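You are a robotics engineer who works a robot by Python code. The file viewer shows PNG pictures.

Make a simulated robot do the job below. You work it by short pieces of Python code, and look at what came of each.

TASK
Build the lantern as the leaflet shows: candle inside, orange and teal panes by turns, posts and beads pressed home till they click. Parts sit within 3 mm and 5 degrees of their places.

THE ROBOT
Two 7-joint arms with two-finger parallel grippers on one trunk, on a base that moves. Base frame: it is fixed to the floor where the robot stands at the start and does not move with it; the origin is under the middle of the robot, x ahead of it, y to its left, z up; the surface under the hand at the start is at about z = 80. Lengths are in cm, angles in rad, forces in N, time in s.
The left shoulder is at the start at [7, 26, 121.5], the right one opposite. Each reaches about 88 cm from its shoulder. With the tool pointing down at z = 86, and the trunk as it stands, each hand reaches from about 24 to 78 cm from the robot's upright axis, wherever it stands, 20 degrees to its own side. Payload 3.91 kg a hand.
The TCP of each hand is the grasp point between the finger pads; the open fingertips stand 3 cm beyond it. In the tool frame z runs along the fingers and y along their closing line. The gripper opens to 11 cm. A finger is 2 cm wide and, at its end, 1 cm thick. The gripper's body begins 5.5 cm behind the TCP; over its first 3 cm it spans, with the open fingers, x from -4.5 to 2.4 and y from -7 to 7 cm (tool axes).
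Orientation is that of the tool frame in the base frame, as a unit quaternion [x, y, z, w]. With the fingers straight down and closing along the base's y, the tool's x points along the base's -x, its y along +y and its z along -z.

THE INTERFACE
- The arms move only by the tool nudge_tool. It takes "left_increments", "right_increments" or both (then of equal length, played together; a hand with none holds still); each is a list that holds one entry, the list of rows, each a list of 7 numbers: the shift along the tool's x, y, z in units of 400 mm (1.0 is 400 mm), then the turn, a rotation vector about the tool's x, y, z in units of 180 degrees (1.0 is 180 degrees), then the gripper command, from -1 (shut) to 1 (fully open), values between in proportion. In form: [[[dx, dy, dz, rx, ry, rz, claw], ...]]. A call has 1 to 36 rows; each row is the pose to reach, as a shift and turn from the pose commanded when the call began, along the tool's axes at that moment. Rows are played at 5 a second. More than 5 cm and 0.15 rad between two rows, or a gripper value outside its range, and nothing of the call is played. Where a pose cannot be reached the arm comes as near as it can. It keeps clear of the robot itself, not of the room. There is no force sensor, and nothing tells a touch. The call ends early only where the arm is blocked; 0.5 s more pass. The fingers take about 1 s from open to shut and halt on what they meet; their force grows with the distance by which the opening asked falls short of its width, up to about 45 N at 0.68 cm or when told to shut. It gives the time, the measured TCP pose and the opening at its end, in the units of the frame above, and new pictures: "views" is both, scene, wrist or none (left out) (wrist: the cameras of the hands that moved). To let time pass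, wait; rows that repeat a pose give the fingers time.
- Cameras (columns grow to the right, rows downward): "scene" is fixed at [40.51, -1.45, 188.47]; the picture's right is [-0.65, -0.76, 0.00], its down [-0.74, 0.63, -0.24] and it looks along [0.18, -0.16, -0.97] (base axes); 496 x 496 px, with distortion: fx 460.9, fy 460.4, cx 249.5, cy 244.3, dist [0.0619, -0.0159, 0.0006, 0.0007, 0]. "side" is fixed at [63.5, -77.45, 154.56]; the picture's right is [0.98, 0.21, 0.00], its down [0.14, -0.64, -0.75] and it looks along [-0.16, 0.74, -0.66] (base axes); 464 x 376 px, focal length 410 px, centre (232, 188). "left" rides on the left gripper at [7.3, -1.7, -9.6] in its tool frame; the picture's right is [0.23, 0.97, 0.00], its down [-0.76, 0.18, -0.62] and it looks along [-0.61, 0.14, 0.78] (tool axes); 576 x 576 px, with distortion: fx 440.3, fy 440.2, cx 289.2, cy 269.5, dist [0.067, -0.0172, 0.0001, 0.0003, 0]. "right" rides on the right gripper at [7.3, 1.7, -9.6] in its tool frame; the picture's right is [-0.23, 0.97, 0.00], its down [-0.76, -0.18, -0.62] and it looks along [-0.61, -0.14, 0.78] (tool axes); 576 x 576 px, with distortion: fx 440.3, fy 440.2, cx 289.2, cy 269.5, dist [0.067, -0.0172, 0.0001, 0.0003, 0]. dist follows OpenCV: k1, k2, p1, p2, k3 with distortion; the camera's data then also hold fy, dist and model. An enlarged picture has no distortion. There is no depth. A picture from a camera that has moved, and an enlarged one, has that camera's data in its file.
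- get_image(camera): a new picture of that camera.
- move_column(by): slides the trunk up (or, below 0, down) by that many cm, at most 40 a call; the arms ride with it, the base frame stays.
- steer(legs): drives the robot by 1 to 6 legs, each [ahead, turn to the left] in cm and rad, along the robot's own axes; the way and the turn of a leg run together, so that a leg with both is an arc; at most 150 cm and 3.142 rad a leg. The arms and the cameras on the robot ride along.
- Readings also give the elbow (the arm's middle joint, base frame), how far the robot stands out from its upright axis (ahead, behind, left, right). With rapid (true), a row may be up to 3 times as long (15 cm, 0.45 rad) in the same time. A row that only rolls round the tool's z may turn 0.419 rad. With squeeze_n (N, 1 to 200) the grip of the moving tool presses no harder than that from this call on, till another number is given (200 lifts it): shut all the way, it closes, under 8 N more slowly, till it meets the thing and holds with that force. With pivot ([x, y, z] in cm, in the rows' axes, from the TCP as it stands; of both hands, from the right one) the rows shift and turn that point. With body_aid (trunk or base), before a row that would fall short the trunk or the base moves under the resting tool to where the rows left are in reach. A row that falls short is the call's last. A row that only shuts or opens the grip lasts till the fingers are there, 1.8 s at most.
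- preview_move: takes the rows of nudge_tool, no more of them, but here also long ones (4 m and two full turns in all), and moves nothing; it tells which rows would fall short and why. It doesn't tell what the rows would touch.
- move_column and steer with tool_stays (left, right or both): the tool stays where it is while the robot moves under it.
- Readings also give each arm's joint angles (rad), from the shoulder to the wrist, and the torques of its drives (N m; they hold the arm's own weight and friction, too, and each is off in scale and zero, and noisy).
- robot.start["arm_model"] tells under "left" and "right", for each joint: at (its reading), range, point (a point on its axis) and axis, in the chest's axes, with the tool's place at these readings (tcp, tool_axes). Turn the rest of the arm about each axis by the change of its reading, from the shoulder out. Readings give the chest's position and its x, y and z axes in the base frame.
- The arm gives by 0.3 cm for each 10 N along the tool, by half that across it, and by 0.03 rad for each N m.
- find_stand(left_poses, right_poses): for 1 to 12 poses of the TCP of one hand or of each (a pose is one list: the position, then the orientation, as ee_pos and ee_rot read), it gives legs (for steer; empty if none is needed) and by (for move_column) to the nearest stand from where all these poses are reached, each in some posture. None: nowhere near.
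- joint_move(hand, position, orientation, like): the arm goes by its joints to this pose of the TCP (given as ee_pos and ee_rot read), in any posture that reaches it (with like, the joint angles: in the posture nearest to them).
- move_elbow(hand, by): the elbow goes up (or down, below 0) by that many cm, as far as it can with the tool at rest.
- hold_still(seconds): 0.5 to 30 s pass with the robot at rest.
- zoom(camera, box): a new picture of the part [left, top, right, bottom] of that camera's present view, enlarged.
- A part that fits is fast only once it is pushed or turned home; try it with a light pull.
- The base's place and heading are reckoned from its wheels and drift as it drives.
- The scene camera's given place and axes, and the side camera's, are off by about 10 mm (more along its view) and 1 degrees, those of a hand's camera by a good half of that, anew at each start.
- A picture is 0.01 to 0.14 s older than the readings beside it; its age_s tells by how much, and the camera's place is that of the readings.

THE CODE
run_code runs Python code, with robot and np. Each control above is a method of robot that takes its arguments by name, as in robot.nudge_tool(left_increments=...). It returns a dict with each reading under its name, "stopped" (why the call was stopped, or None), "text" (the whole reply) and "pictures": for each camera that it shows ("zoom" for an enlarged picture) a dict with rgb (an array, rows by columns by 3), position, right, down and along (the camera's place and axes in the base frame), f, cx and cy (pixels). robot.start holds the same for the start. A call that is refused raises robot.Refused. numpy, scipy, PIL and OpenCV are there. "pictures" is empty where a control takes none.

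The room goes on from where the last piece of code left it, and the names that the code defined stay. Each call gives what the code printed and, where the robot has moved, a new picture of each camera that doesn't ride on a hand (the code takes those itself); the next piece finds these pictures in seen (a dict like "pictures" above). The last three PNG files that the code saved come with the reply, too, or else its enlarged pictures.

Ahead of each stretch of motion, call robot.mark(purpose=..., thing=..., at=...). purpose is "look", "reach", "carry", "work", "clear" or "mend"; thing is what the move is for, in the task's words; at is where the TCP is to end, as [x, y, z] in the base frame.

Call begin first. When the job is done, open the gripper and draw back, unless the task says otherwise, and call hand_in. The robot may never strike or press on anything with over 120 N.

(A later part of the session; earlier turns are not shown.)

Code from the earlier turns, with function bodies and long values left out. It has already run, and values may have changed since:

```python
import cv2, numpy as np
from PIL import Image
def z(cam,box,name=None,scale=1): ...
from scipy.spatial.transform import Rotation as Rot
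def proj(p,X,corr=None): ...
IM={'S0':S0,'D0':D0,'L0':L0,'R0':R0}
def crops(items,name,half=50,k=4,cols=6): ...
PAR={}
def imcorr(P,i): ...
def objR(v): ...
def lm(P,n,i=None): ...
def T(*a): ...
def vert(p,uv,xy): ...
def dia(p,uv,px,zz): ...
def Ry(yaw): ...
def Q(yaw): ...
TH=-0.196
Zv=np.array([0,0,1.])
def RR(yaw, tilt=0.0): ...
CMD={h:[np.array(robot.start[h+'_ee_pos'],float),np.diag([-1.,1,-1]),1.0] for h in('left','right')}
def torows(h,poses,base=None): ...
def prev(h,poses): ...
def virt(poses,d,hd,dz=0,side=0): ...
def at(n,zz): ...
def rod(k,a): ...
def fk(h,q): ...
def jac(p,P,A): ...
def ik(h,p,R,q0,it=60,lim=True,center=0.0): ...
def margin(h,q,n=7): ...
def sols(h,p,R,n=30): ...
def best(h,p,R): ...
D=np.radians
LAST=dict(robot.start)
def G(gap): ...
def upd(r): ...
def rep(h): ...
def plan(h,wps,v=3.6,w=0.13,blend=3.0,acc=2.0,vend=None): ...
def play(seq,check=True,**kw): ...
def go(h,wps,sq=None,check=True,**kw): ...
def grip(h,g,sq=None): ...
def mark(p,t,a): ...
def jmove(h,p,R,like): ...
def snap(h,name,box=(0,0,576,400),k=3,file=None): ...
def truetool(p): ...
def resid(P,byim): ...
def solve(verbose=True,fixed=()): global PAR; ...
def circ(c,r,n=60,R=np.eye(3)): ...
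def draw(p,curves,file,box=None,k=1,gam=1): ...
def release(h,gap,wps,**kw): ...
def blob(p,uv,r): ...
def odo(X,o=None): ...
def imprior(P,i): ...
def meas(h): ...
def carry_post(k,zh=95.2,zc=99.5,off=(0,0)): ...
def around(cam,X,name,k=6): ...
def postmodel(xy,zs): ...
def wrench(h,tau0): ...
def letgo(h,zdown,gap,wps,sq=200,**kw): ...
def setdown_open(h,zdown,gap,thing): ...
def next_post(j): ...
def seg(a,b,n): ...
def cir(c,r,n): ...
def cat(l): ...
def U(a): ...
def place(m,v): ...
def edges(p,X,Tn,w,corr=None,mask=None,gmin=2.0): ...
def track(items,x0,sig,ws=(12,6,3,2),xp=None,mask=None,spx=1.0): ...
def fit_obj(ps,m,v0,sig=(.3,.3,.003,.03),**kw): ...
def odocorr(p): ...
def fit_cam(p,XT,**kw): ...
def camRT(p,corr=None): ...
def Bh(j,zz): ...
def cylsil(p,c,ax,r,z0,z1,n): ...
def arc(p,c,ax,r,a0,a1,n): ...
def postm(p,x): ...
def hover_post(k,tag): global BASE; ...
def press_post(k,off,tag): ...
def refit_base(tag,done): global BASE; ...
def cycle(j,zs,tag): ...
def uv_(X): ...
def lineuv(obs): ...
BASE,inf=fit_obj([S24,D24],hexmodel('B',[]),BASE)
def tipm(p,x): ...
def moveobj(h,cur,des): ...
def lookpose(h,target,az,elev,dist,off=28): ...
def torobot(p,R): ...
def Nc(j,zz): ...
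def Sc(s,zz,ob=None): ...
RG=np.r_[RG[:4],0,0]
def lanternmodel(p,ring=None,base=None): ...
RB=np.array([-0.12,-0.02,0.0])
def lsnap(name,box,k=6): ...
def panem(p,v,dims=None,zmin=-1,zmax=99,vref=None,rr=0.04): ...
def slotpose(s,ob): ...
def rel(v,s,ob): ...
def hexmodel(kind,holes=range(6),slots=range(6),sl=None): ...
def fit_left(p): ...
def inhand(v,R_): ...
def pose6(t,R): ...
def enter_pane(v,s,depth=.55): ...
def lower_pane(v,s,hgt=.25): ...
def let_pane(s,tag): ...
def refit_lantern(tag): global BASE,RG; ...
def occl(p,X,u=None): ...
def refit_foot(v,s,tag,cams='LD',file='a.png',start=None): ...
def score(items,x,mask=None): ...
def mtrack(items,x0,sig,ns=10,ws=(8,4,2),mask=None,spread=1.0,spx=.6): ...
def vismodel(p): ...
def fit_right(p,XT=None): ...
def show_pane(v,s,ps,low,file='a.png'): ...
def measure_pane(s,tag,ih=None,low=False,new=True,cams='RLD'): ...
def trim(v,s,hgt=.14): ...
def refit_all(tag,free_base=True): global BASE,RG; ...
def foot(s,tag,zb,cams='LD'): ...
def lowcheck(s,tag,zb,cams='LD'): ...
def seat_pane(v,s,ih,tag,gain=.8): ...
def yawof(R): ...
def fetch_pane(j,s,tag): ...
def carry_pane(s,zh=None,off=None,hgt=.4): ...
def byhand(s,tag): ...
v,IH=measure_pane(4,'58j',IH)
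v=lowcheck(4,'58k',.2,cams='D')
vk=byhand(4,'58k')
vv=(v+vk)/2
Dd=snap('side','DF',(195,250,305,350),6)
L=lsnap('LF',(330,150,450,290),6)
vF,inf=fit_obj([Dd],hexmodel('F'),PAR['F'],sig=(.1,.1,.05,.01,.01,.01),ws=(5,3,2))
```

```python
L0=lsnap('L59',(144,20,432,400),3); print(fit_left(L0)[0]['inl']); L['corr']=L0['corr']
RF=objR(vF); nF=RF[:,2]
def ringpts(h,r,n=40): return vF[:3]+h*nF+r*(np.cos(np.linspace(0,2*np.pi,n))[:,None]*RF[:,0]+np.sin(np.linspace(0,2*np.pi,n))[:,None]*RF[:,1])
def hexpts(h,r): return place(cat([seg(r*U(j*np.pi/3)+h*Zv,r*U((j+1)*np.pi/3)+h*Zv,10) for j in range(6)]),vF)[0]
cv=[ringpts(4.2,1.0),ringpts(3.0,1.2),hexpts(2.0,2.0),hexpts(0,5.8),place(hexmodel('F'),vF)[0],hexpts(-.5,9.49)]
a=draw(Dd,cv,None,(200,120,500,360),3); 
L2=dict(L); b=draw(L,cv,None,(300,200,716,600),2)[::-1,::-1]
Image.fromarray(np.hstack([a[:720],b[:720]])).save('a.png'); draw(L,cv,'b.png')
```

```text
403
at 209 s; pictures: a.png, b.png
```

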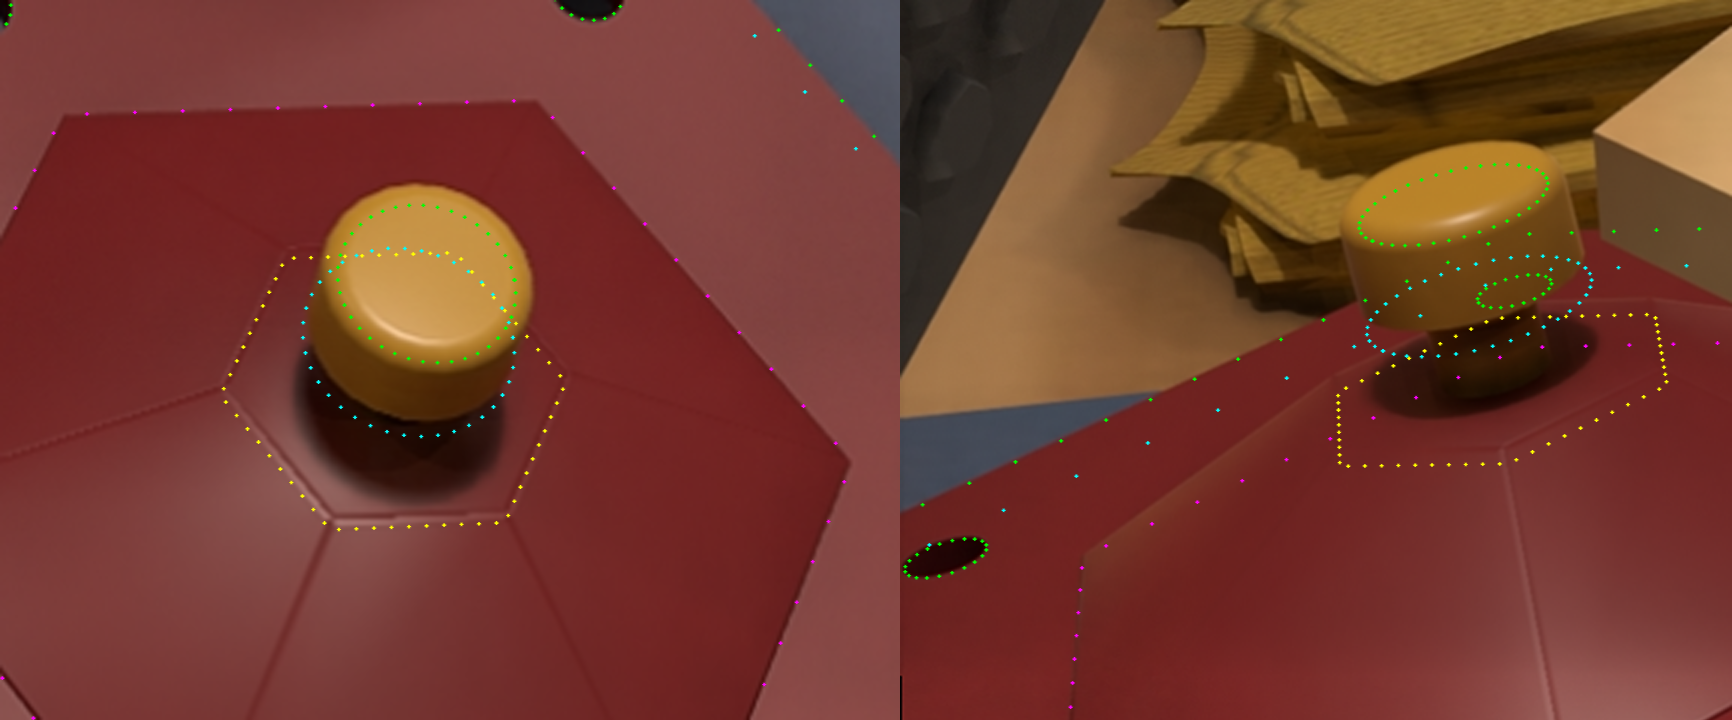

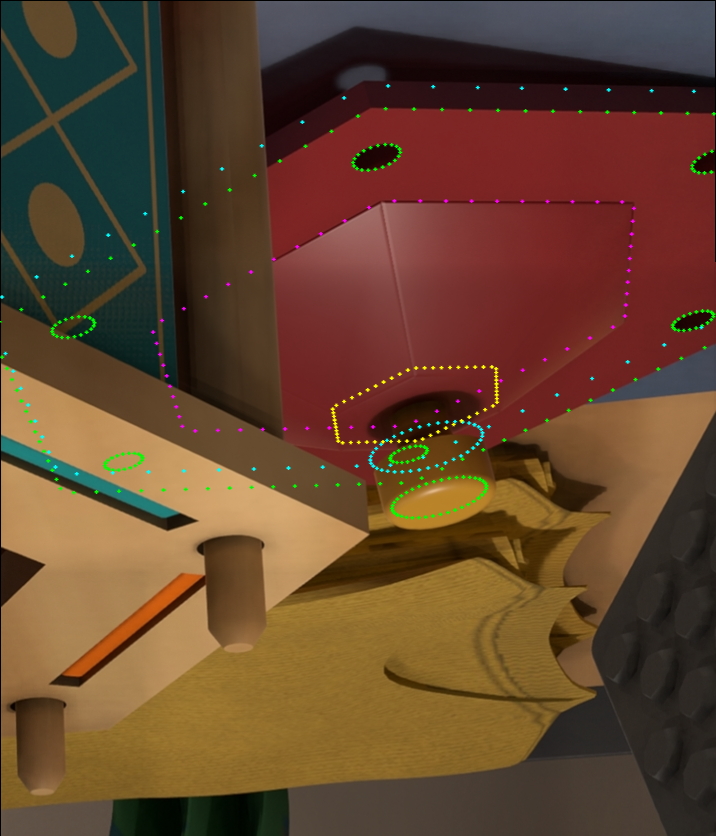

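```python
PAR['F']=vF.copy()
print(RB)
w=np.r_[vF[4],vF[5],0]; Rg=Rot.from_rotvec(w).as_matrix()@RR(TH+D(150))
Rg=Rot.from_rotvec([0,-.004,0]).as_matrix()@Rg
tg=vF[:3]+5.65*nF-np.array([.15,0,-.12])
p=CMD['right'][0].copy()
wps=[(np.r_[p[:2],102],None,None),(tg+nF*11-[1.5,-2,0],Rg,G(4.6)),(tg+nF*4,None,None),(tg,None,None)]
print(prev('right',[(a,Rg if i else CMD['right'][1]) for i,(a,_,_) in enumerate(wps)]))
mark('reach','roof',tg)
go('right',wps,blend=2.2,acc=1.5,v=3.6)
Rr_=snap('right','RF1',(0,0,576,576),2)
Rr_['corr']=odocorr(Rr_)
draw(Rr_,[place(hexmodel('F'),vF)[0],ringpts(4.4,1.0),hexpts(0,5.8)],'a.png')
```

```text
[-0.12 -0.02  0.  ]
every row is in reach
t=211.6 right pos [ 57.502 -29.051  88.2  ] err [ 0.169 -0.172 -0.223] rot [-0.002  0.     0.004] gap 4.57 q [ 1.772  0.288 -2.208  1.569 -1.037  0.335  0.211] m 0.36 j3
at 212 s; pictures: scene, side, a.png
```

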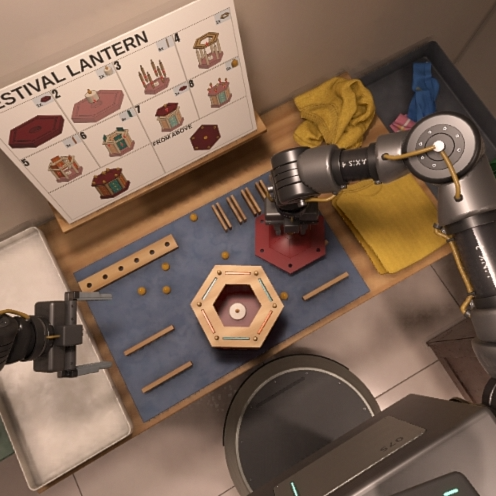

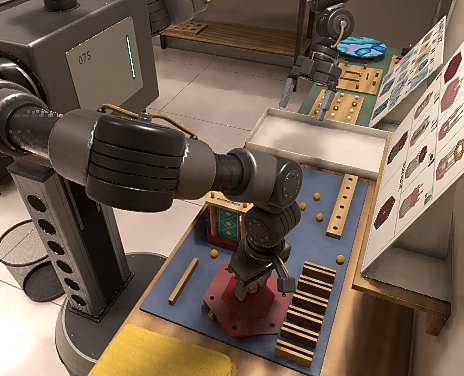

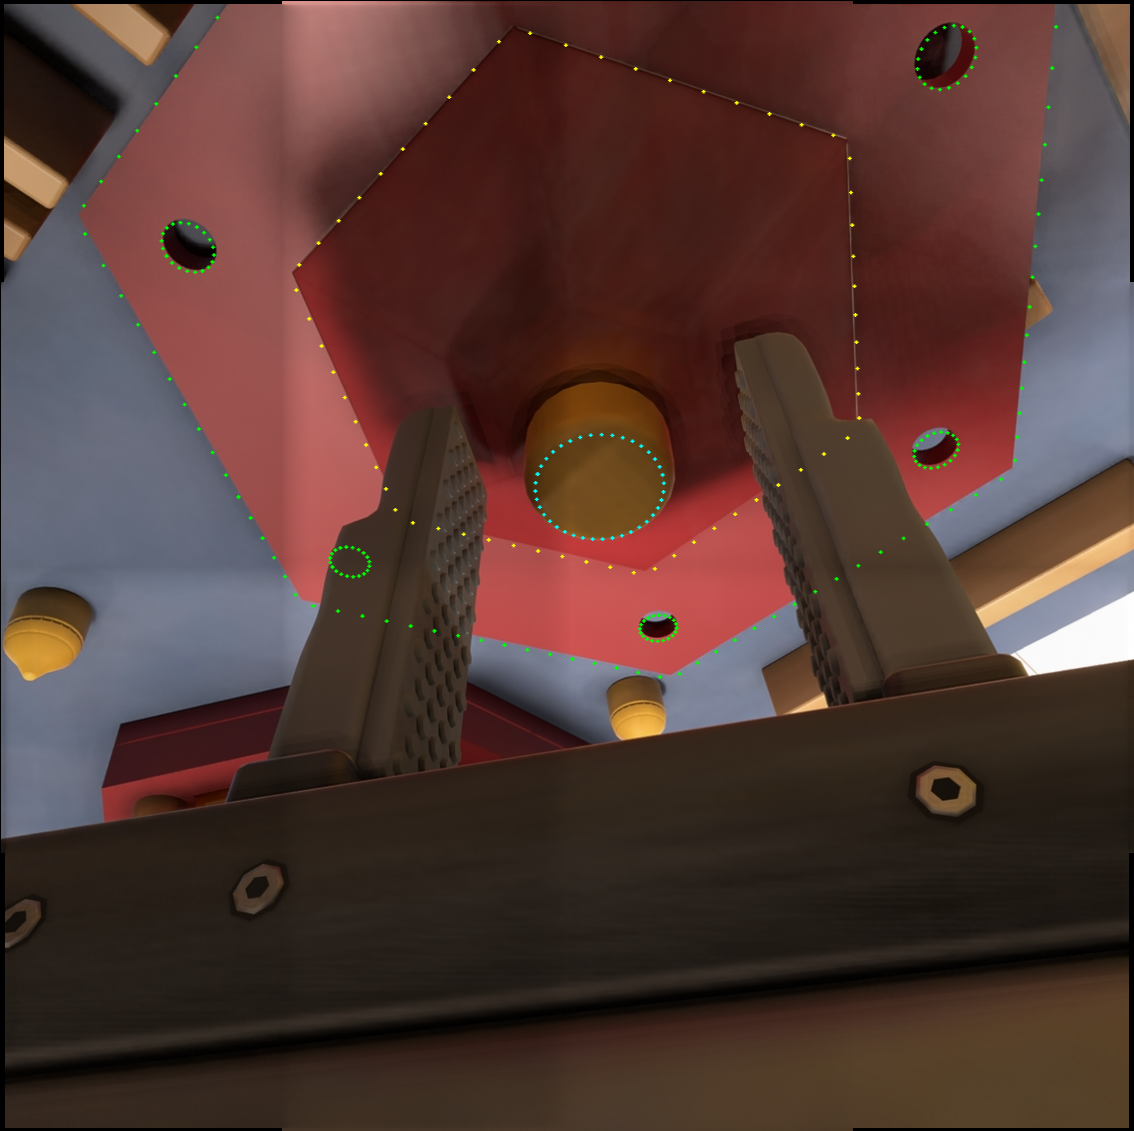

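```python
FM=cat([hexmodel('F')]+[seg(5.8*U(j*np.pi/3),5.8*U((j+1)*np.pi/3),10) for j in range(6)])
inf=fit_cam(Rr_,place(hexmodel('F'),vF),ws=(10,5,3,2)); print(inf['inl'],inf['n'])
Rt,tt=truetool(Rr_); print('knob in tool',Rt.T@(vF[:3]+3.8*nF-tt),'roof in tool',Rt.T@(vF[:3]-tt),Rt.T@nF)
S=snap('scene','S60',(180,256,290,368),6); L=lsnap('L60',(144,20,432,400),3); print(fit_left(L)[0]['inl'])
TIPS=[]
for j in range(6):
    x,inf=track([(q,lambda x,q=q:(*cat([cir(np.r_[x,96.355],.205,16)]+([cylsil(q,np.r_[x,96.355],Zv,.405,-1.3,-.45,6)] if q is L else [])),None)) for q in (S,L)],Bh(j,0)[:2],[.1,.1],ws=(5,3,2))
    TIPS.append(np.r_[x,96.355]); print(j,x-Bh(j,0)[:2],inf['inl'],inf['n'])
TIPS=np.array(TIPS)
a=draw(S,[cir(t,.205,12)[0] for t in TIPS],None,(80,30,620,580),2); Image.fromarray(a).save('a.png')
c=Rt.T@(vF[:3]+3.8*nF-tt); assert abs(c[0])<.3 and abs(c[1])<.25
grip('right',-1)
Rr2=snap('right','RF2',(0,0,576,400),2)
```

```text
141 145
knob in tool [-0.033 -0.148  1.908] roof in tool [-0.034 -0.144  5.708] [ 0.    -0.001 -1.   ]
434
0 [0.01  0.028] 38 44
1 [0.02  0.034] 37 44
2 [0.03 0.04] 41 42
3 [0.02  0.046] 38 40
4 [0.004 0.034] 38 38
5 [0.003 0.024] 37 37
t=212.4 right pos [ 57.512 -29.021  88.22 ] err [ 0.178 -0.142 -0.203] rot [-0.002  0.     0.002] gap 2.25 q [ 1.772  0.288 -2.208  1.569 -1.037  0.337  0.211] m 0.36 j3
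at 212 s; pictures: scene, side, a.png
```

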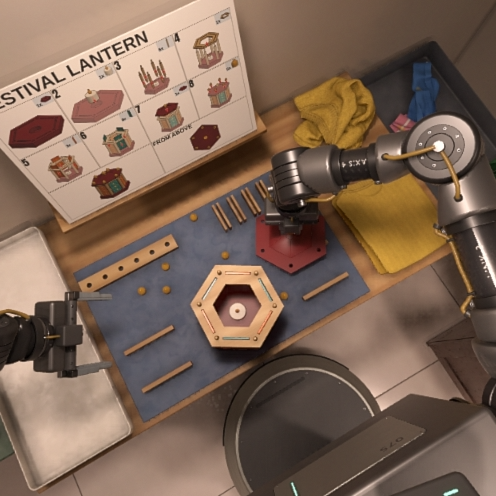

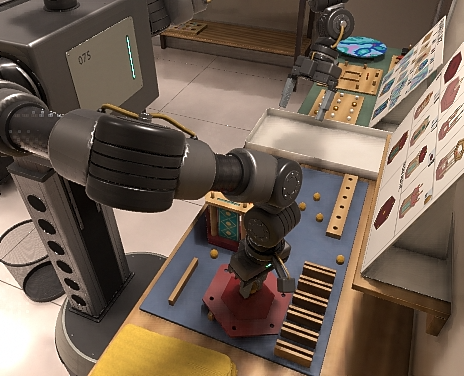

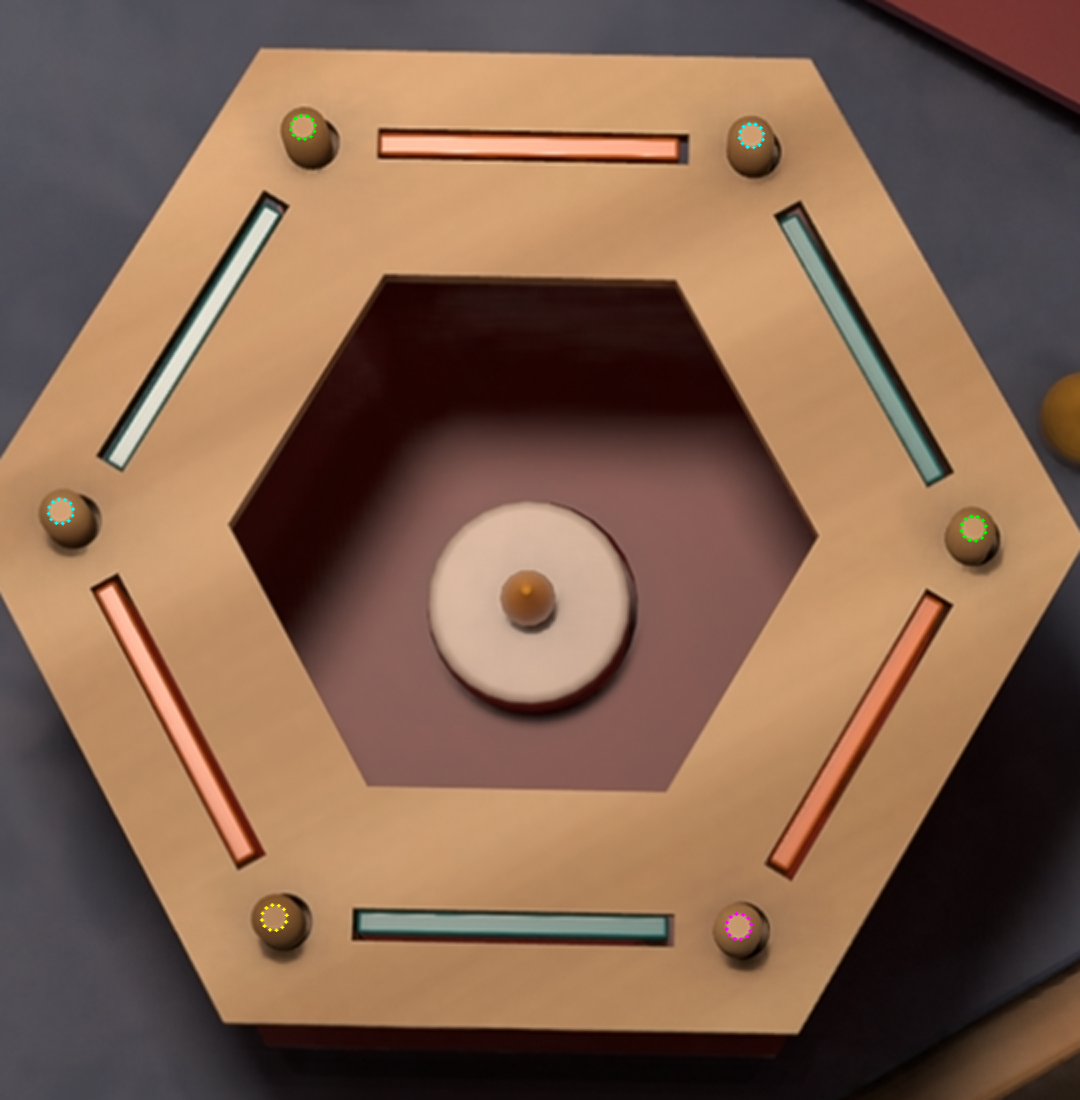

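```python
Rr2['corr']=Rr_['corr'].copy()
v2,inf=fit_obj([Rr2],hexmodel('F'),vF,sig=(.15,.15,.05,.02,.01,.01),ws=(10,5,3,2)); print(v2-vF,inf['inl'],inf['n'])
IHF=inhand(v2,Rr2); print(IHF[0])
cT=TIPS.mean(0); yT=BASE[3]+np.mean([np.cross(U(BASE[3]+j*np.pi/3),TIPS[j]-cT)[2]/7.6 for j in range(6)]); print(cT,yT,BASE)
des=np.r_[cT[:2],96.355+.6+.35,yT,0,0]
p1,R1=moveobj('right',v2,des); print(p1,np.degrees(yawof(R1)))
p=CMD['right'][0].copy()
mark('carry','roof',np.r_[cT[:2],101.1])
go('right',[(p+[0,0,3],None,None),(np.r_[p[:2]+[-.9,.2],105.6],R1,None),(np.r_[p1[:2],105.6],None,None),(p1,None,None)],blend=2.5,acc=1.2,v=3.2)
def measure_roof(tag,v0):
    Rr_=snap('right','R'+tag,(0,0,576,400),2); L=lsnap('L'+tag,(144,20,432,400),3); Dd=snap('side','D'+tag,(190,130,290,260),6); S=snap('scene','S'+tag,(180,256,290,368),6)
    return Rr_,L,Dd,S
ps=measure_roof('61',des)
Image.fromarray(np.hstack([ps[1]['rgb'][::-1,::-1][:1100],np.pad(ps[2]['rgb'],((0,400),(0,0),(0,0)))[:1100]])).save('a.png'); Image.fromarray(ps[0]['rgb']).save('b.png')
```

```text
[-0.056 -0.073  0.063  0.003  0.001  0.001] 150 159
[-0.02  -0.009  5.68 ]
[50.878 -7.651 96.355] -0.20334261685890617 [50.864 -7.685 83.075 -0.202]
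[ 50.826  -7.528 102.995] 119.43276842830673
t=216.3 right pos [ 50.829  -7.569 102.87 ] err [ 0.002 -0.041 -0.125] rot [-0.005  0.003  0.005] gap 2.25 q [ 1.993 -0.042 -1.806  1.852 -1.216  0.337  1.382] m 0.25 j5
at 216 s; pictures: scene, side, a.png, b.png
```

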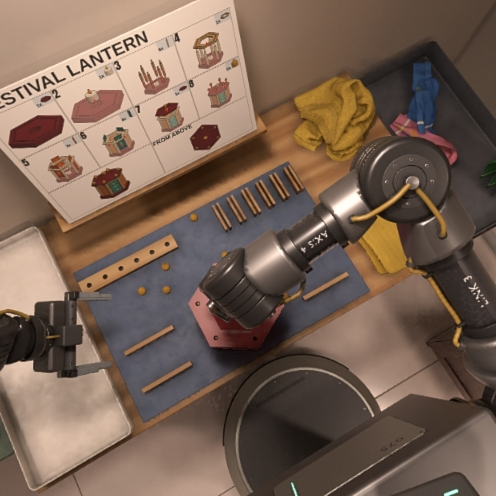

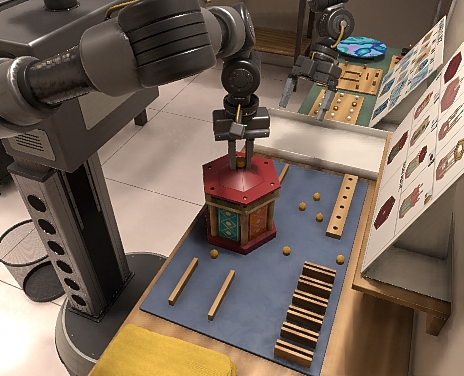

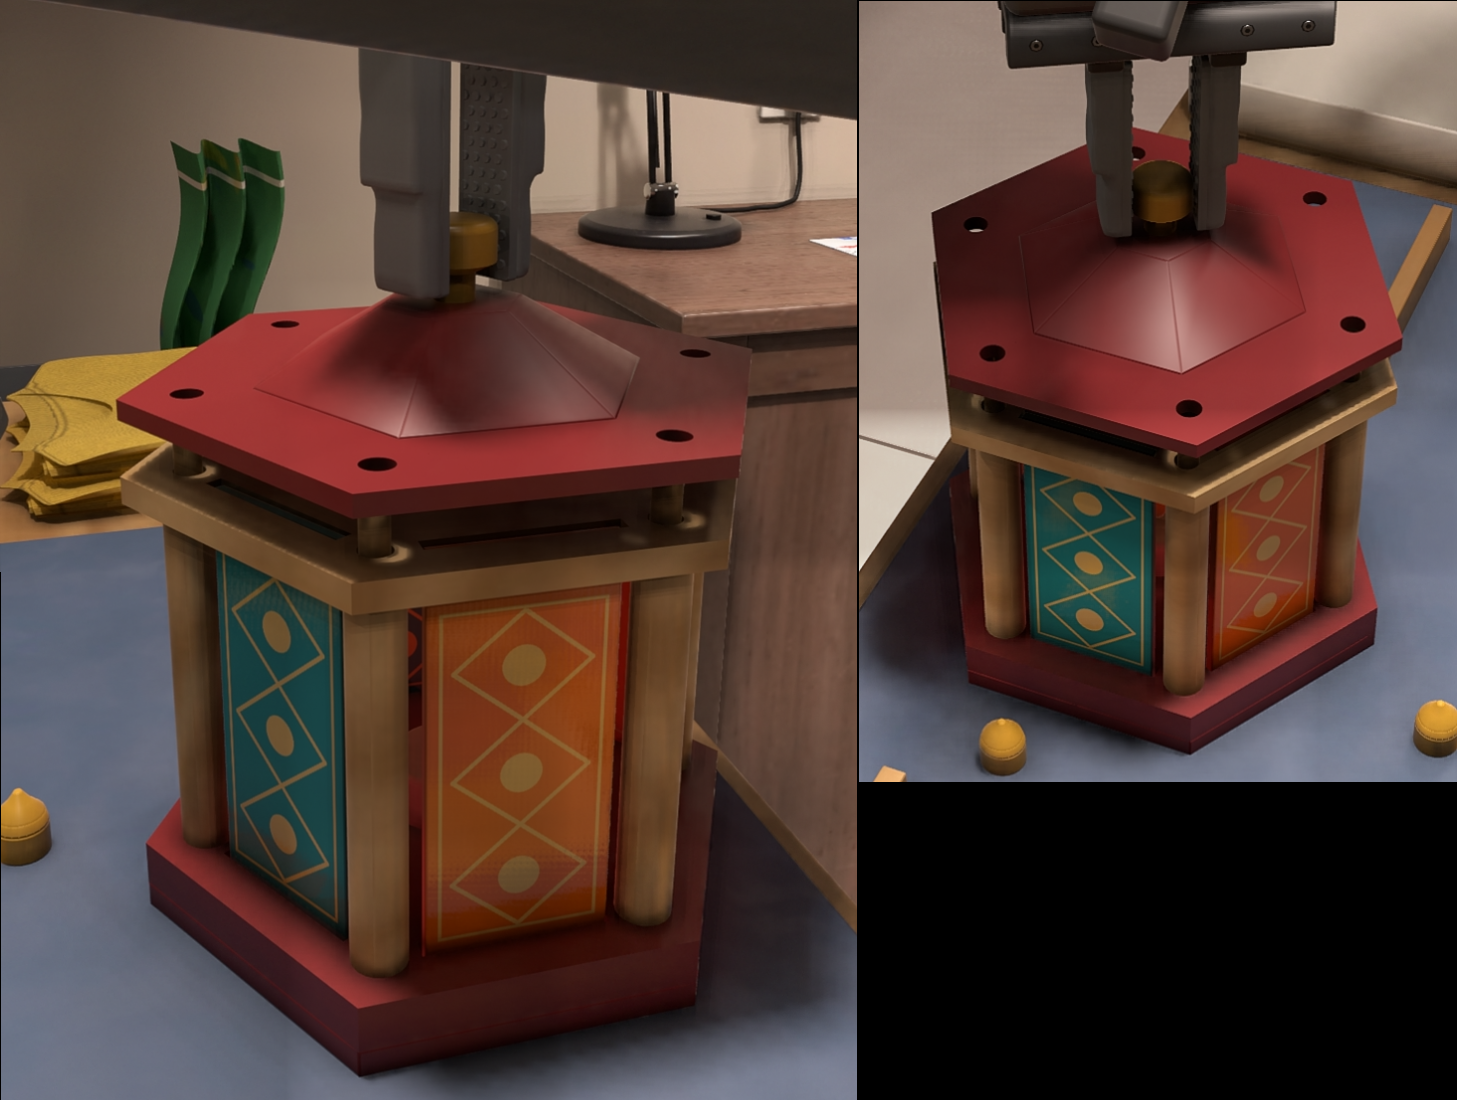

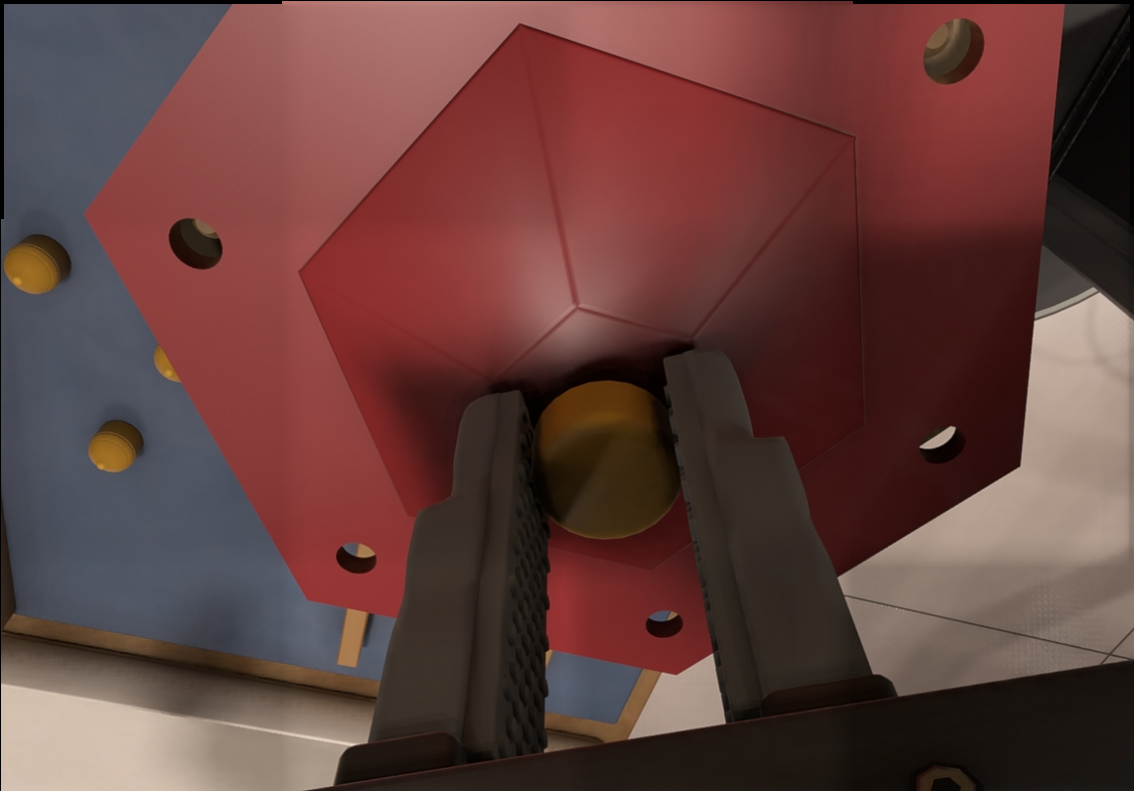

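```python
Rr_,L,Dd,S=ps
print(fit_left(L)[0]['inl'])
v3,inf=fit_obj([L,Dd,S],hexmodel('F'),des,sig=(.2,.2,.2,.02,.015,.015),ws=(12,6,3,2)); print(v3-des,inf['inl'],inf['n'])
H3=place((np.array([7.6*U(j*np.pi/3)-.6*Zv for j in range(6)]),np.zeros((6,3))),v3)[0]; print(H3-TIPS)
inf=fit_cam(Rr_,place(hexmodel('F'),v3),ws=(14,8,4,2)); print(inf['inl'],inf['n'],inhand(v3,Rr_)[0])
a=crops if False else None
ims=[]
for j in (0,4):
    c=proj(Rr_,H3[j][None]+.6*Zv)[0].astype(int)
    ims.append(cv2.resize(draw(Rr_,[place(hexmodel('F'),v3)[0],cir(TIPS[j],.205,16)[0]],None,(c[0]-48,c[1]-48,c[0]+48,c[1]+48),6,.6),(576,576)))
Image.fromarray(np.hstack(ims)).save('a.png')
```

```text
232
[-0.049  0.108 -0.131 -0.    -0.006  0.003] 483 523
[[-0.041  0.099  0.207]
 [-0.043  0.103  0.174]
 [-0.058  0.11   0.186]
 [-0.061  0.106  0.23 ]
 [-0.053  0.108  0.264]
 [-0.048  0.104  0.252]]
147 157 [-0.021 -0.     5.669]
at 216 s; pictures: a.png
```

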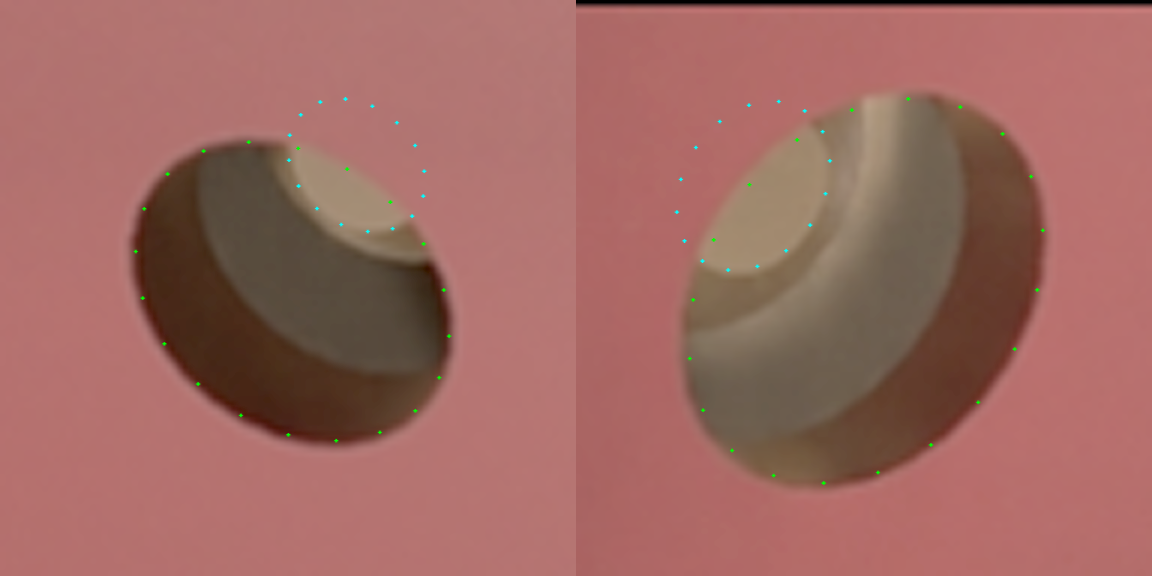

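```python
tau0=np.array(LAST['right_joint torques']); z0=meas('right')[0][2]
p=CMD['right'][0]+np.r_[-(v3-des)[:2],0]; R=CMD['right'][1]
play({'right':[(p-[0,0,t],R,-1) for t in(.03,.2,.5,.8)]}); F=wrench('right',tau0); print(F,z0-meas('right')[0][2])
assert F[2]<7
dz=v3[2]-(RG[2]+.6)+.08
play({'right':[(p-[0,0,t],R,-1) for t in(1.25,dz-.15,dz)]}); F=wrench('right',tau0); print(F,z0-meas('right')[0][2],dz)
Rr_,L,Dd,S=measure_roof('62',None); print(fit_left(L)[0]['inl'])
des2=np.r_[cT[:2],RG[2]+.6,yT,0,0]
v4,inf=fit_obj([L,Dd,S],hexmodel('F',[]),des2,sig=(.1,.1,.1,.01,.01,.01),ws=(8,4,2)); print(v4-des2,inf['inl'],inf['n'])
Image.fromarray(np.hstack([L['rgb'][::-1,::-1][:1100],np.pad(Dd['rgb'],((0,400),(0,0),(0,0)))[:1100]])).save('a.png')
```

```text
t=217.3 right pos [ 51.039  -7.598 101.98 ] err [ 0.163  0.038 -0.215] rot [-0.002  0.003  0.008] gap 2.25 q [ 1.976 -0.044 -1.817  1.847 -1.213  0.319  1.377] m 0.25 j5
[-0.727 -1.627  1.745] 0.8900000000000006
t=218.2 right pos [ 50.849  -7.749 101.21 ] err [-0.026 -0.113 -0.005] rot [-0.002  0.     0.005] gap 2.25 q [ 1.967 -0.049 -1.84   1.852 -1.192  0.3    1.384] m 0.27 j5
[-0.411 -1.359  4.62 ] 1.6600000000000108 1.78048624257052
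211
[ 0.075  0.004  0.014  0.001 -0.002  0.001] 227 249
at 218 s; pictures: scene, side, a.png
```

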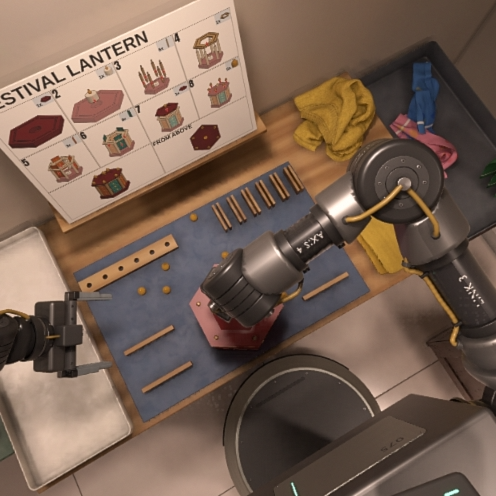

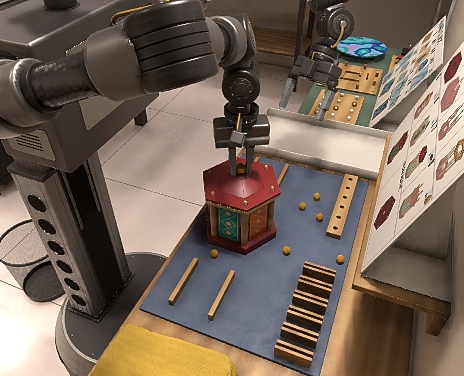

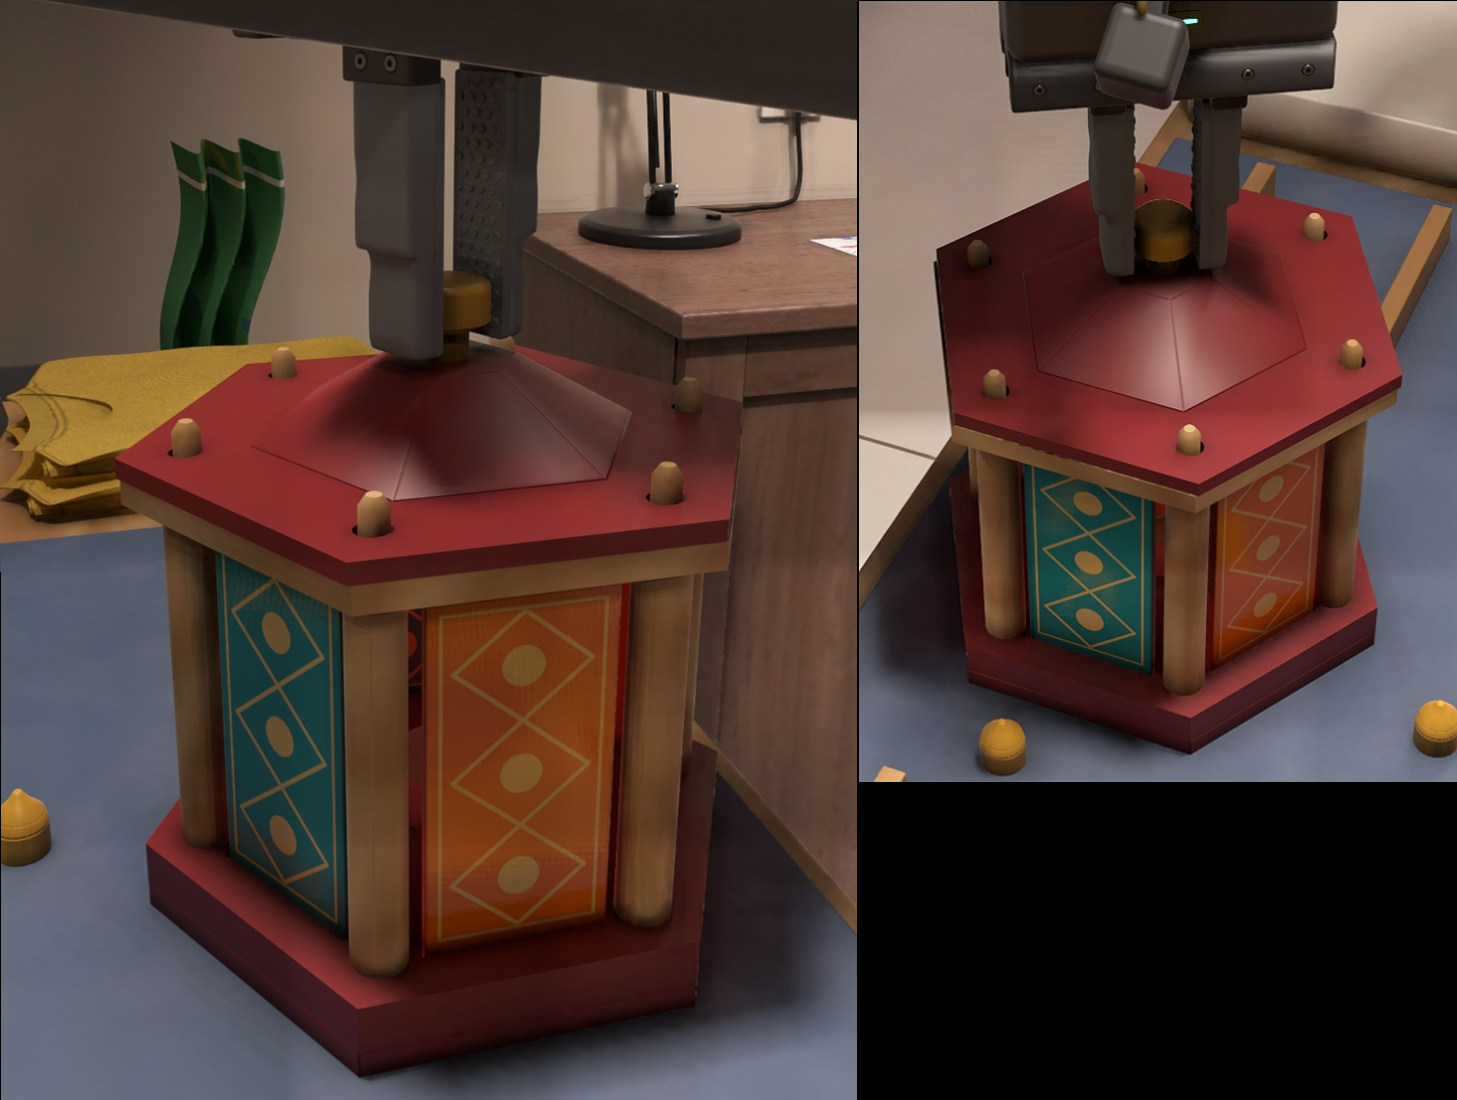

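```python
ROOF=v4.copy()
for j in range(6): print(j,PAR['E%d'%j], uv_(np.r_[PAR['E%d'%j][:2],0]))
LE=lsnap('LE',(400,90,480,170),6); LE['corr']=L['corr']
DE=snap('side','DE',(195,180,355,275),6); SE=snap('scene','SE',(120,200,310,320),6)
Image.fromarray(cv2.resize(LE['rgb'][::-1,::-1],None,fx=2,fy=2,interpolation=cv2.INTER_CUBIC)).save('a.png'); Image.fromarray(DE['rgb']).save('b.png')
z('scene',(170,50,260,165),'c.png')
```

```text
0 [ 75.366 -14.32   83.062] [76.71  0.63  0.  ]
1 [ 63.113 -14.046  83.057] [64.64 -1.49  0.  ]
2 [ 46.811 -18.213  83.062] [49.46 -8.75  0.  ]
3 [70.177 -1.613 83.061] [69.15 12.09  0.  ]
4 [65.628  1.613 83.064] [64.06 14.36  0.  ]
5 [69.164  6.126 83.061] [66.65 19.48  0.  ]
at 218 s; pictures: a.png, b.png, c.png
```

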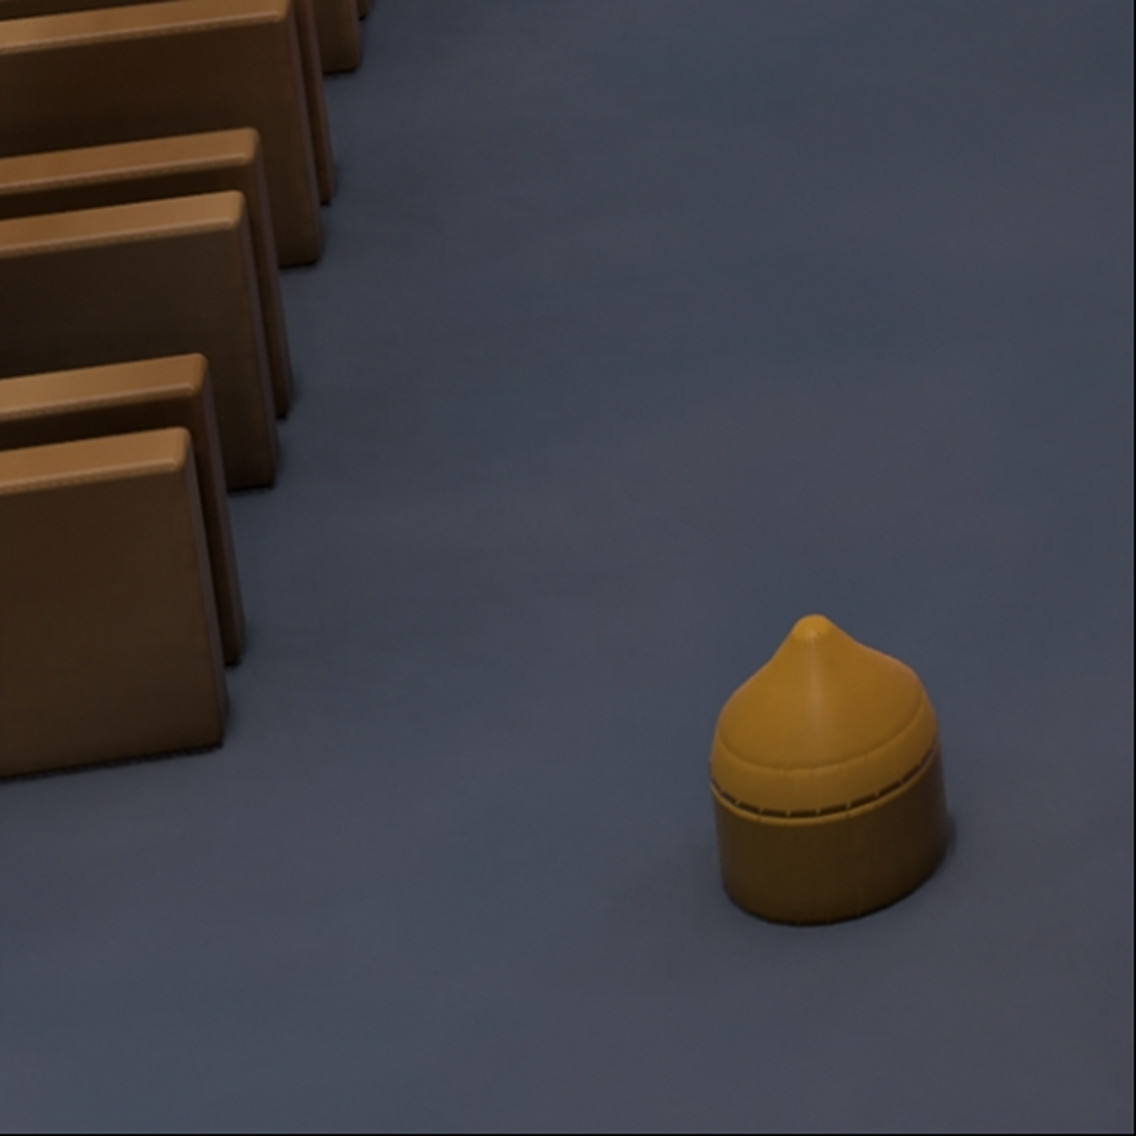

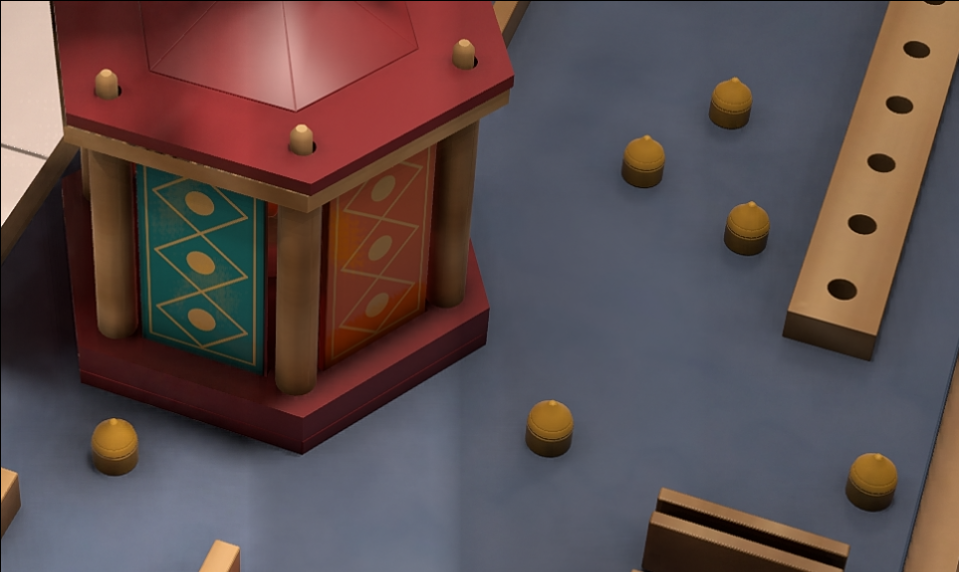

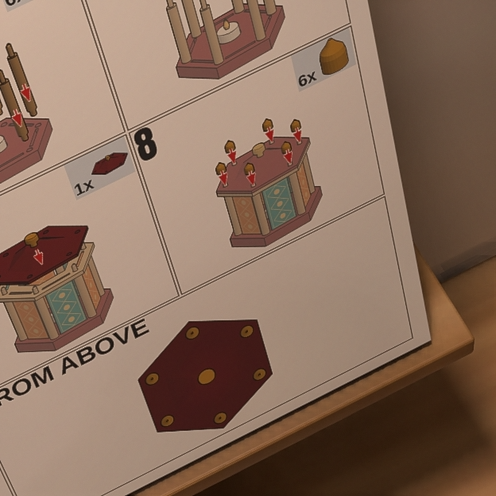

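```python
from scipy.interpolate import PchipInterpolator
PH=np.array([0,.9,1.2,1.4,1.6,1.8,2.0,2.15]); PR=np.array([.9,.9,.86,.76,.55,.32,.18,.05])
def beadm(p,b,ax=Zv,pr=None,hs=None,bottom=True,ph=None):
    pr=PR if pr is None else pr; ph=PH if ph is None else ph
    f=PchipInterpolator(ph,pr); t=camRT(p)[1]; l=[]
    hs=np.r_[np.linspace(.12,.85,6),np.linspace(1.0,2.05,16)] if hs is None else hs
    d=t-(b+ax); d/=np.linalg.norm(d); dz=d@ax; dr=d-ax*dz; nr=np.linalg.norm(dr); e1=dr/nr; e2=np.cross(ax,e1)
    X=[];Tn=[]
    for h in hs:
        s=float(f(h,1)); c=np.clip(s*dz/nr,-.98,.98)
        for sg in(-1,1):
            rad=c*e1+sg*np.sqrt(1-c*c)*e2; n=rad-s*ax; X.append(b+h*ax+float(f(h))*rad); tt=np.cross(n,d); Tn.append(tt/np.linalg.norm(tt))
    l=[(np.array(X),np.array(Tn))]
    if bottom: l.append(arc(p,b,ax,pr[0],4,80,9))
    return cat(l)
b1=np.r_[PAR['E1'][:2],80.88]
def mk(p): return lambda x:(*beadm(p,x[:3],pr=np.r_[x[3],x[3],x[4:9],.05]),None)
x,inf=track([(q,mk(q)) for q in (LE,DE)],np.r_[b1,.9,PR[2:7]],[.1,.1,.05,.03]+[.06]*5,ws=(8,5,3,2)); print(x,inf)
pr=np.r_[x[3],x[3],x[4:9],.05]
a=draw(LE,[beadm(LE,x[:3],pr=pr)[0],x[:3]+2.2*Zv,cir(x[:3]+.95*Zv,.9,30)[0]],None,(70,80,240,280),5)[::-1,::-1]
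b=draw(DE,[beadm(DE,x[:3],pr=pr)[0],x[:3]+2.2*Zv],None,(505,378,590,478),10)
Image.fromarray(np.hstack([a,b])).save('a.png')
```

```text
[ 63.131 -14.077  80.91    0.888   0.848   0.785   0.559   0.319   0.18 ] {'n': 100, 'inl': 90, 'med': 0.16, 'sd': array([0.008, 0.022, 0.019, 0.009, 0.016, 0.025, 0.055, 0.06 , 0.06 ])}
at 218 s; pictures: a.png
```

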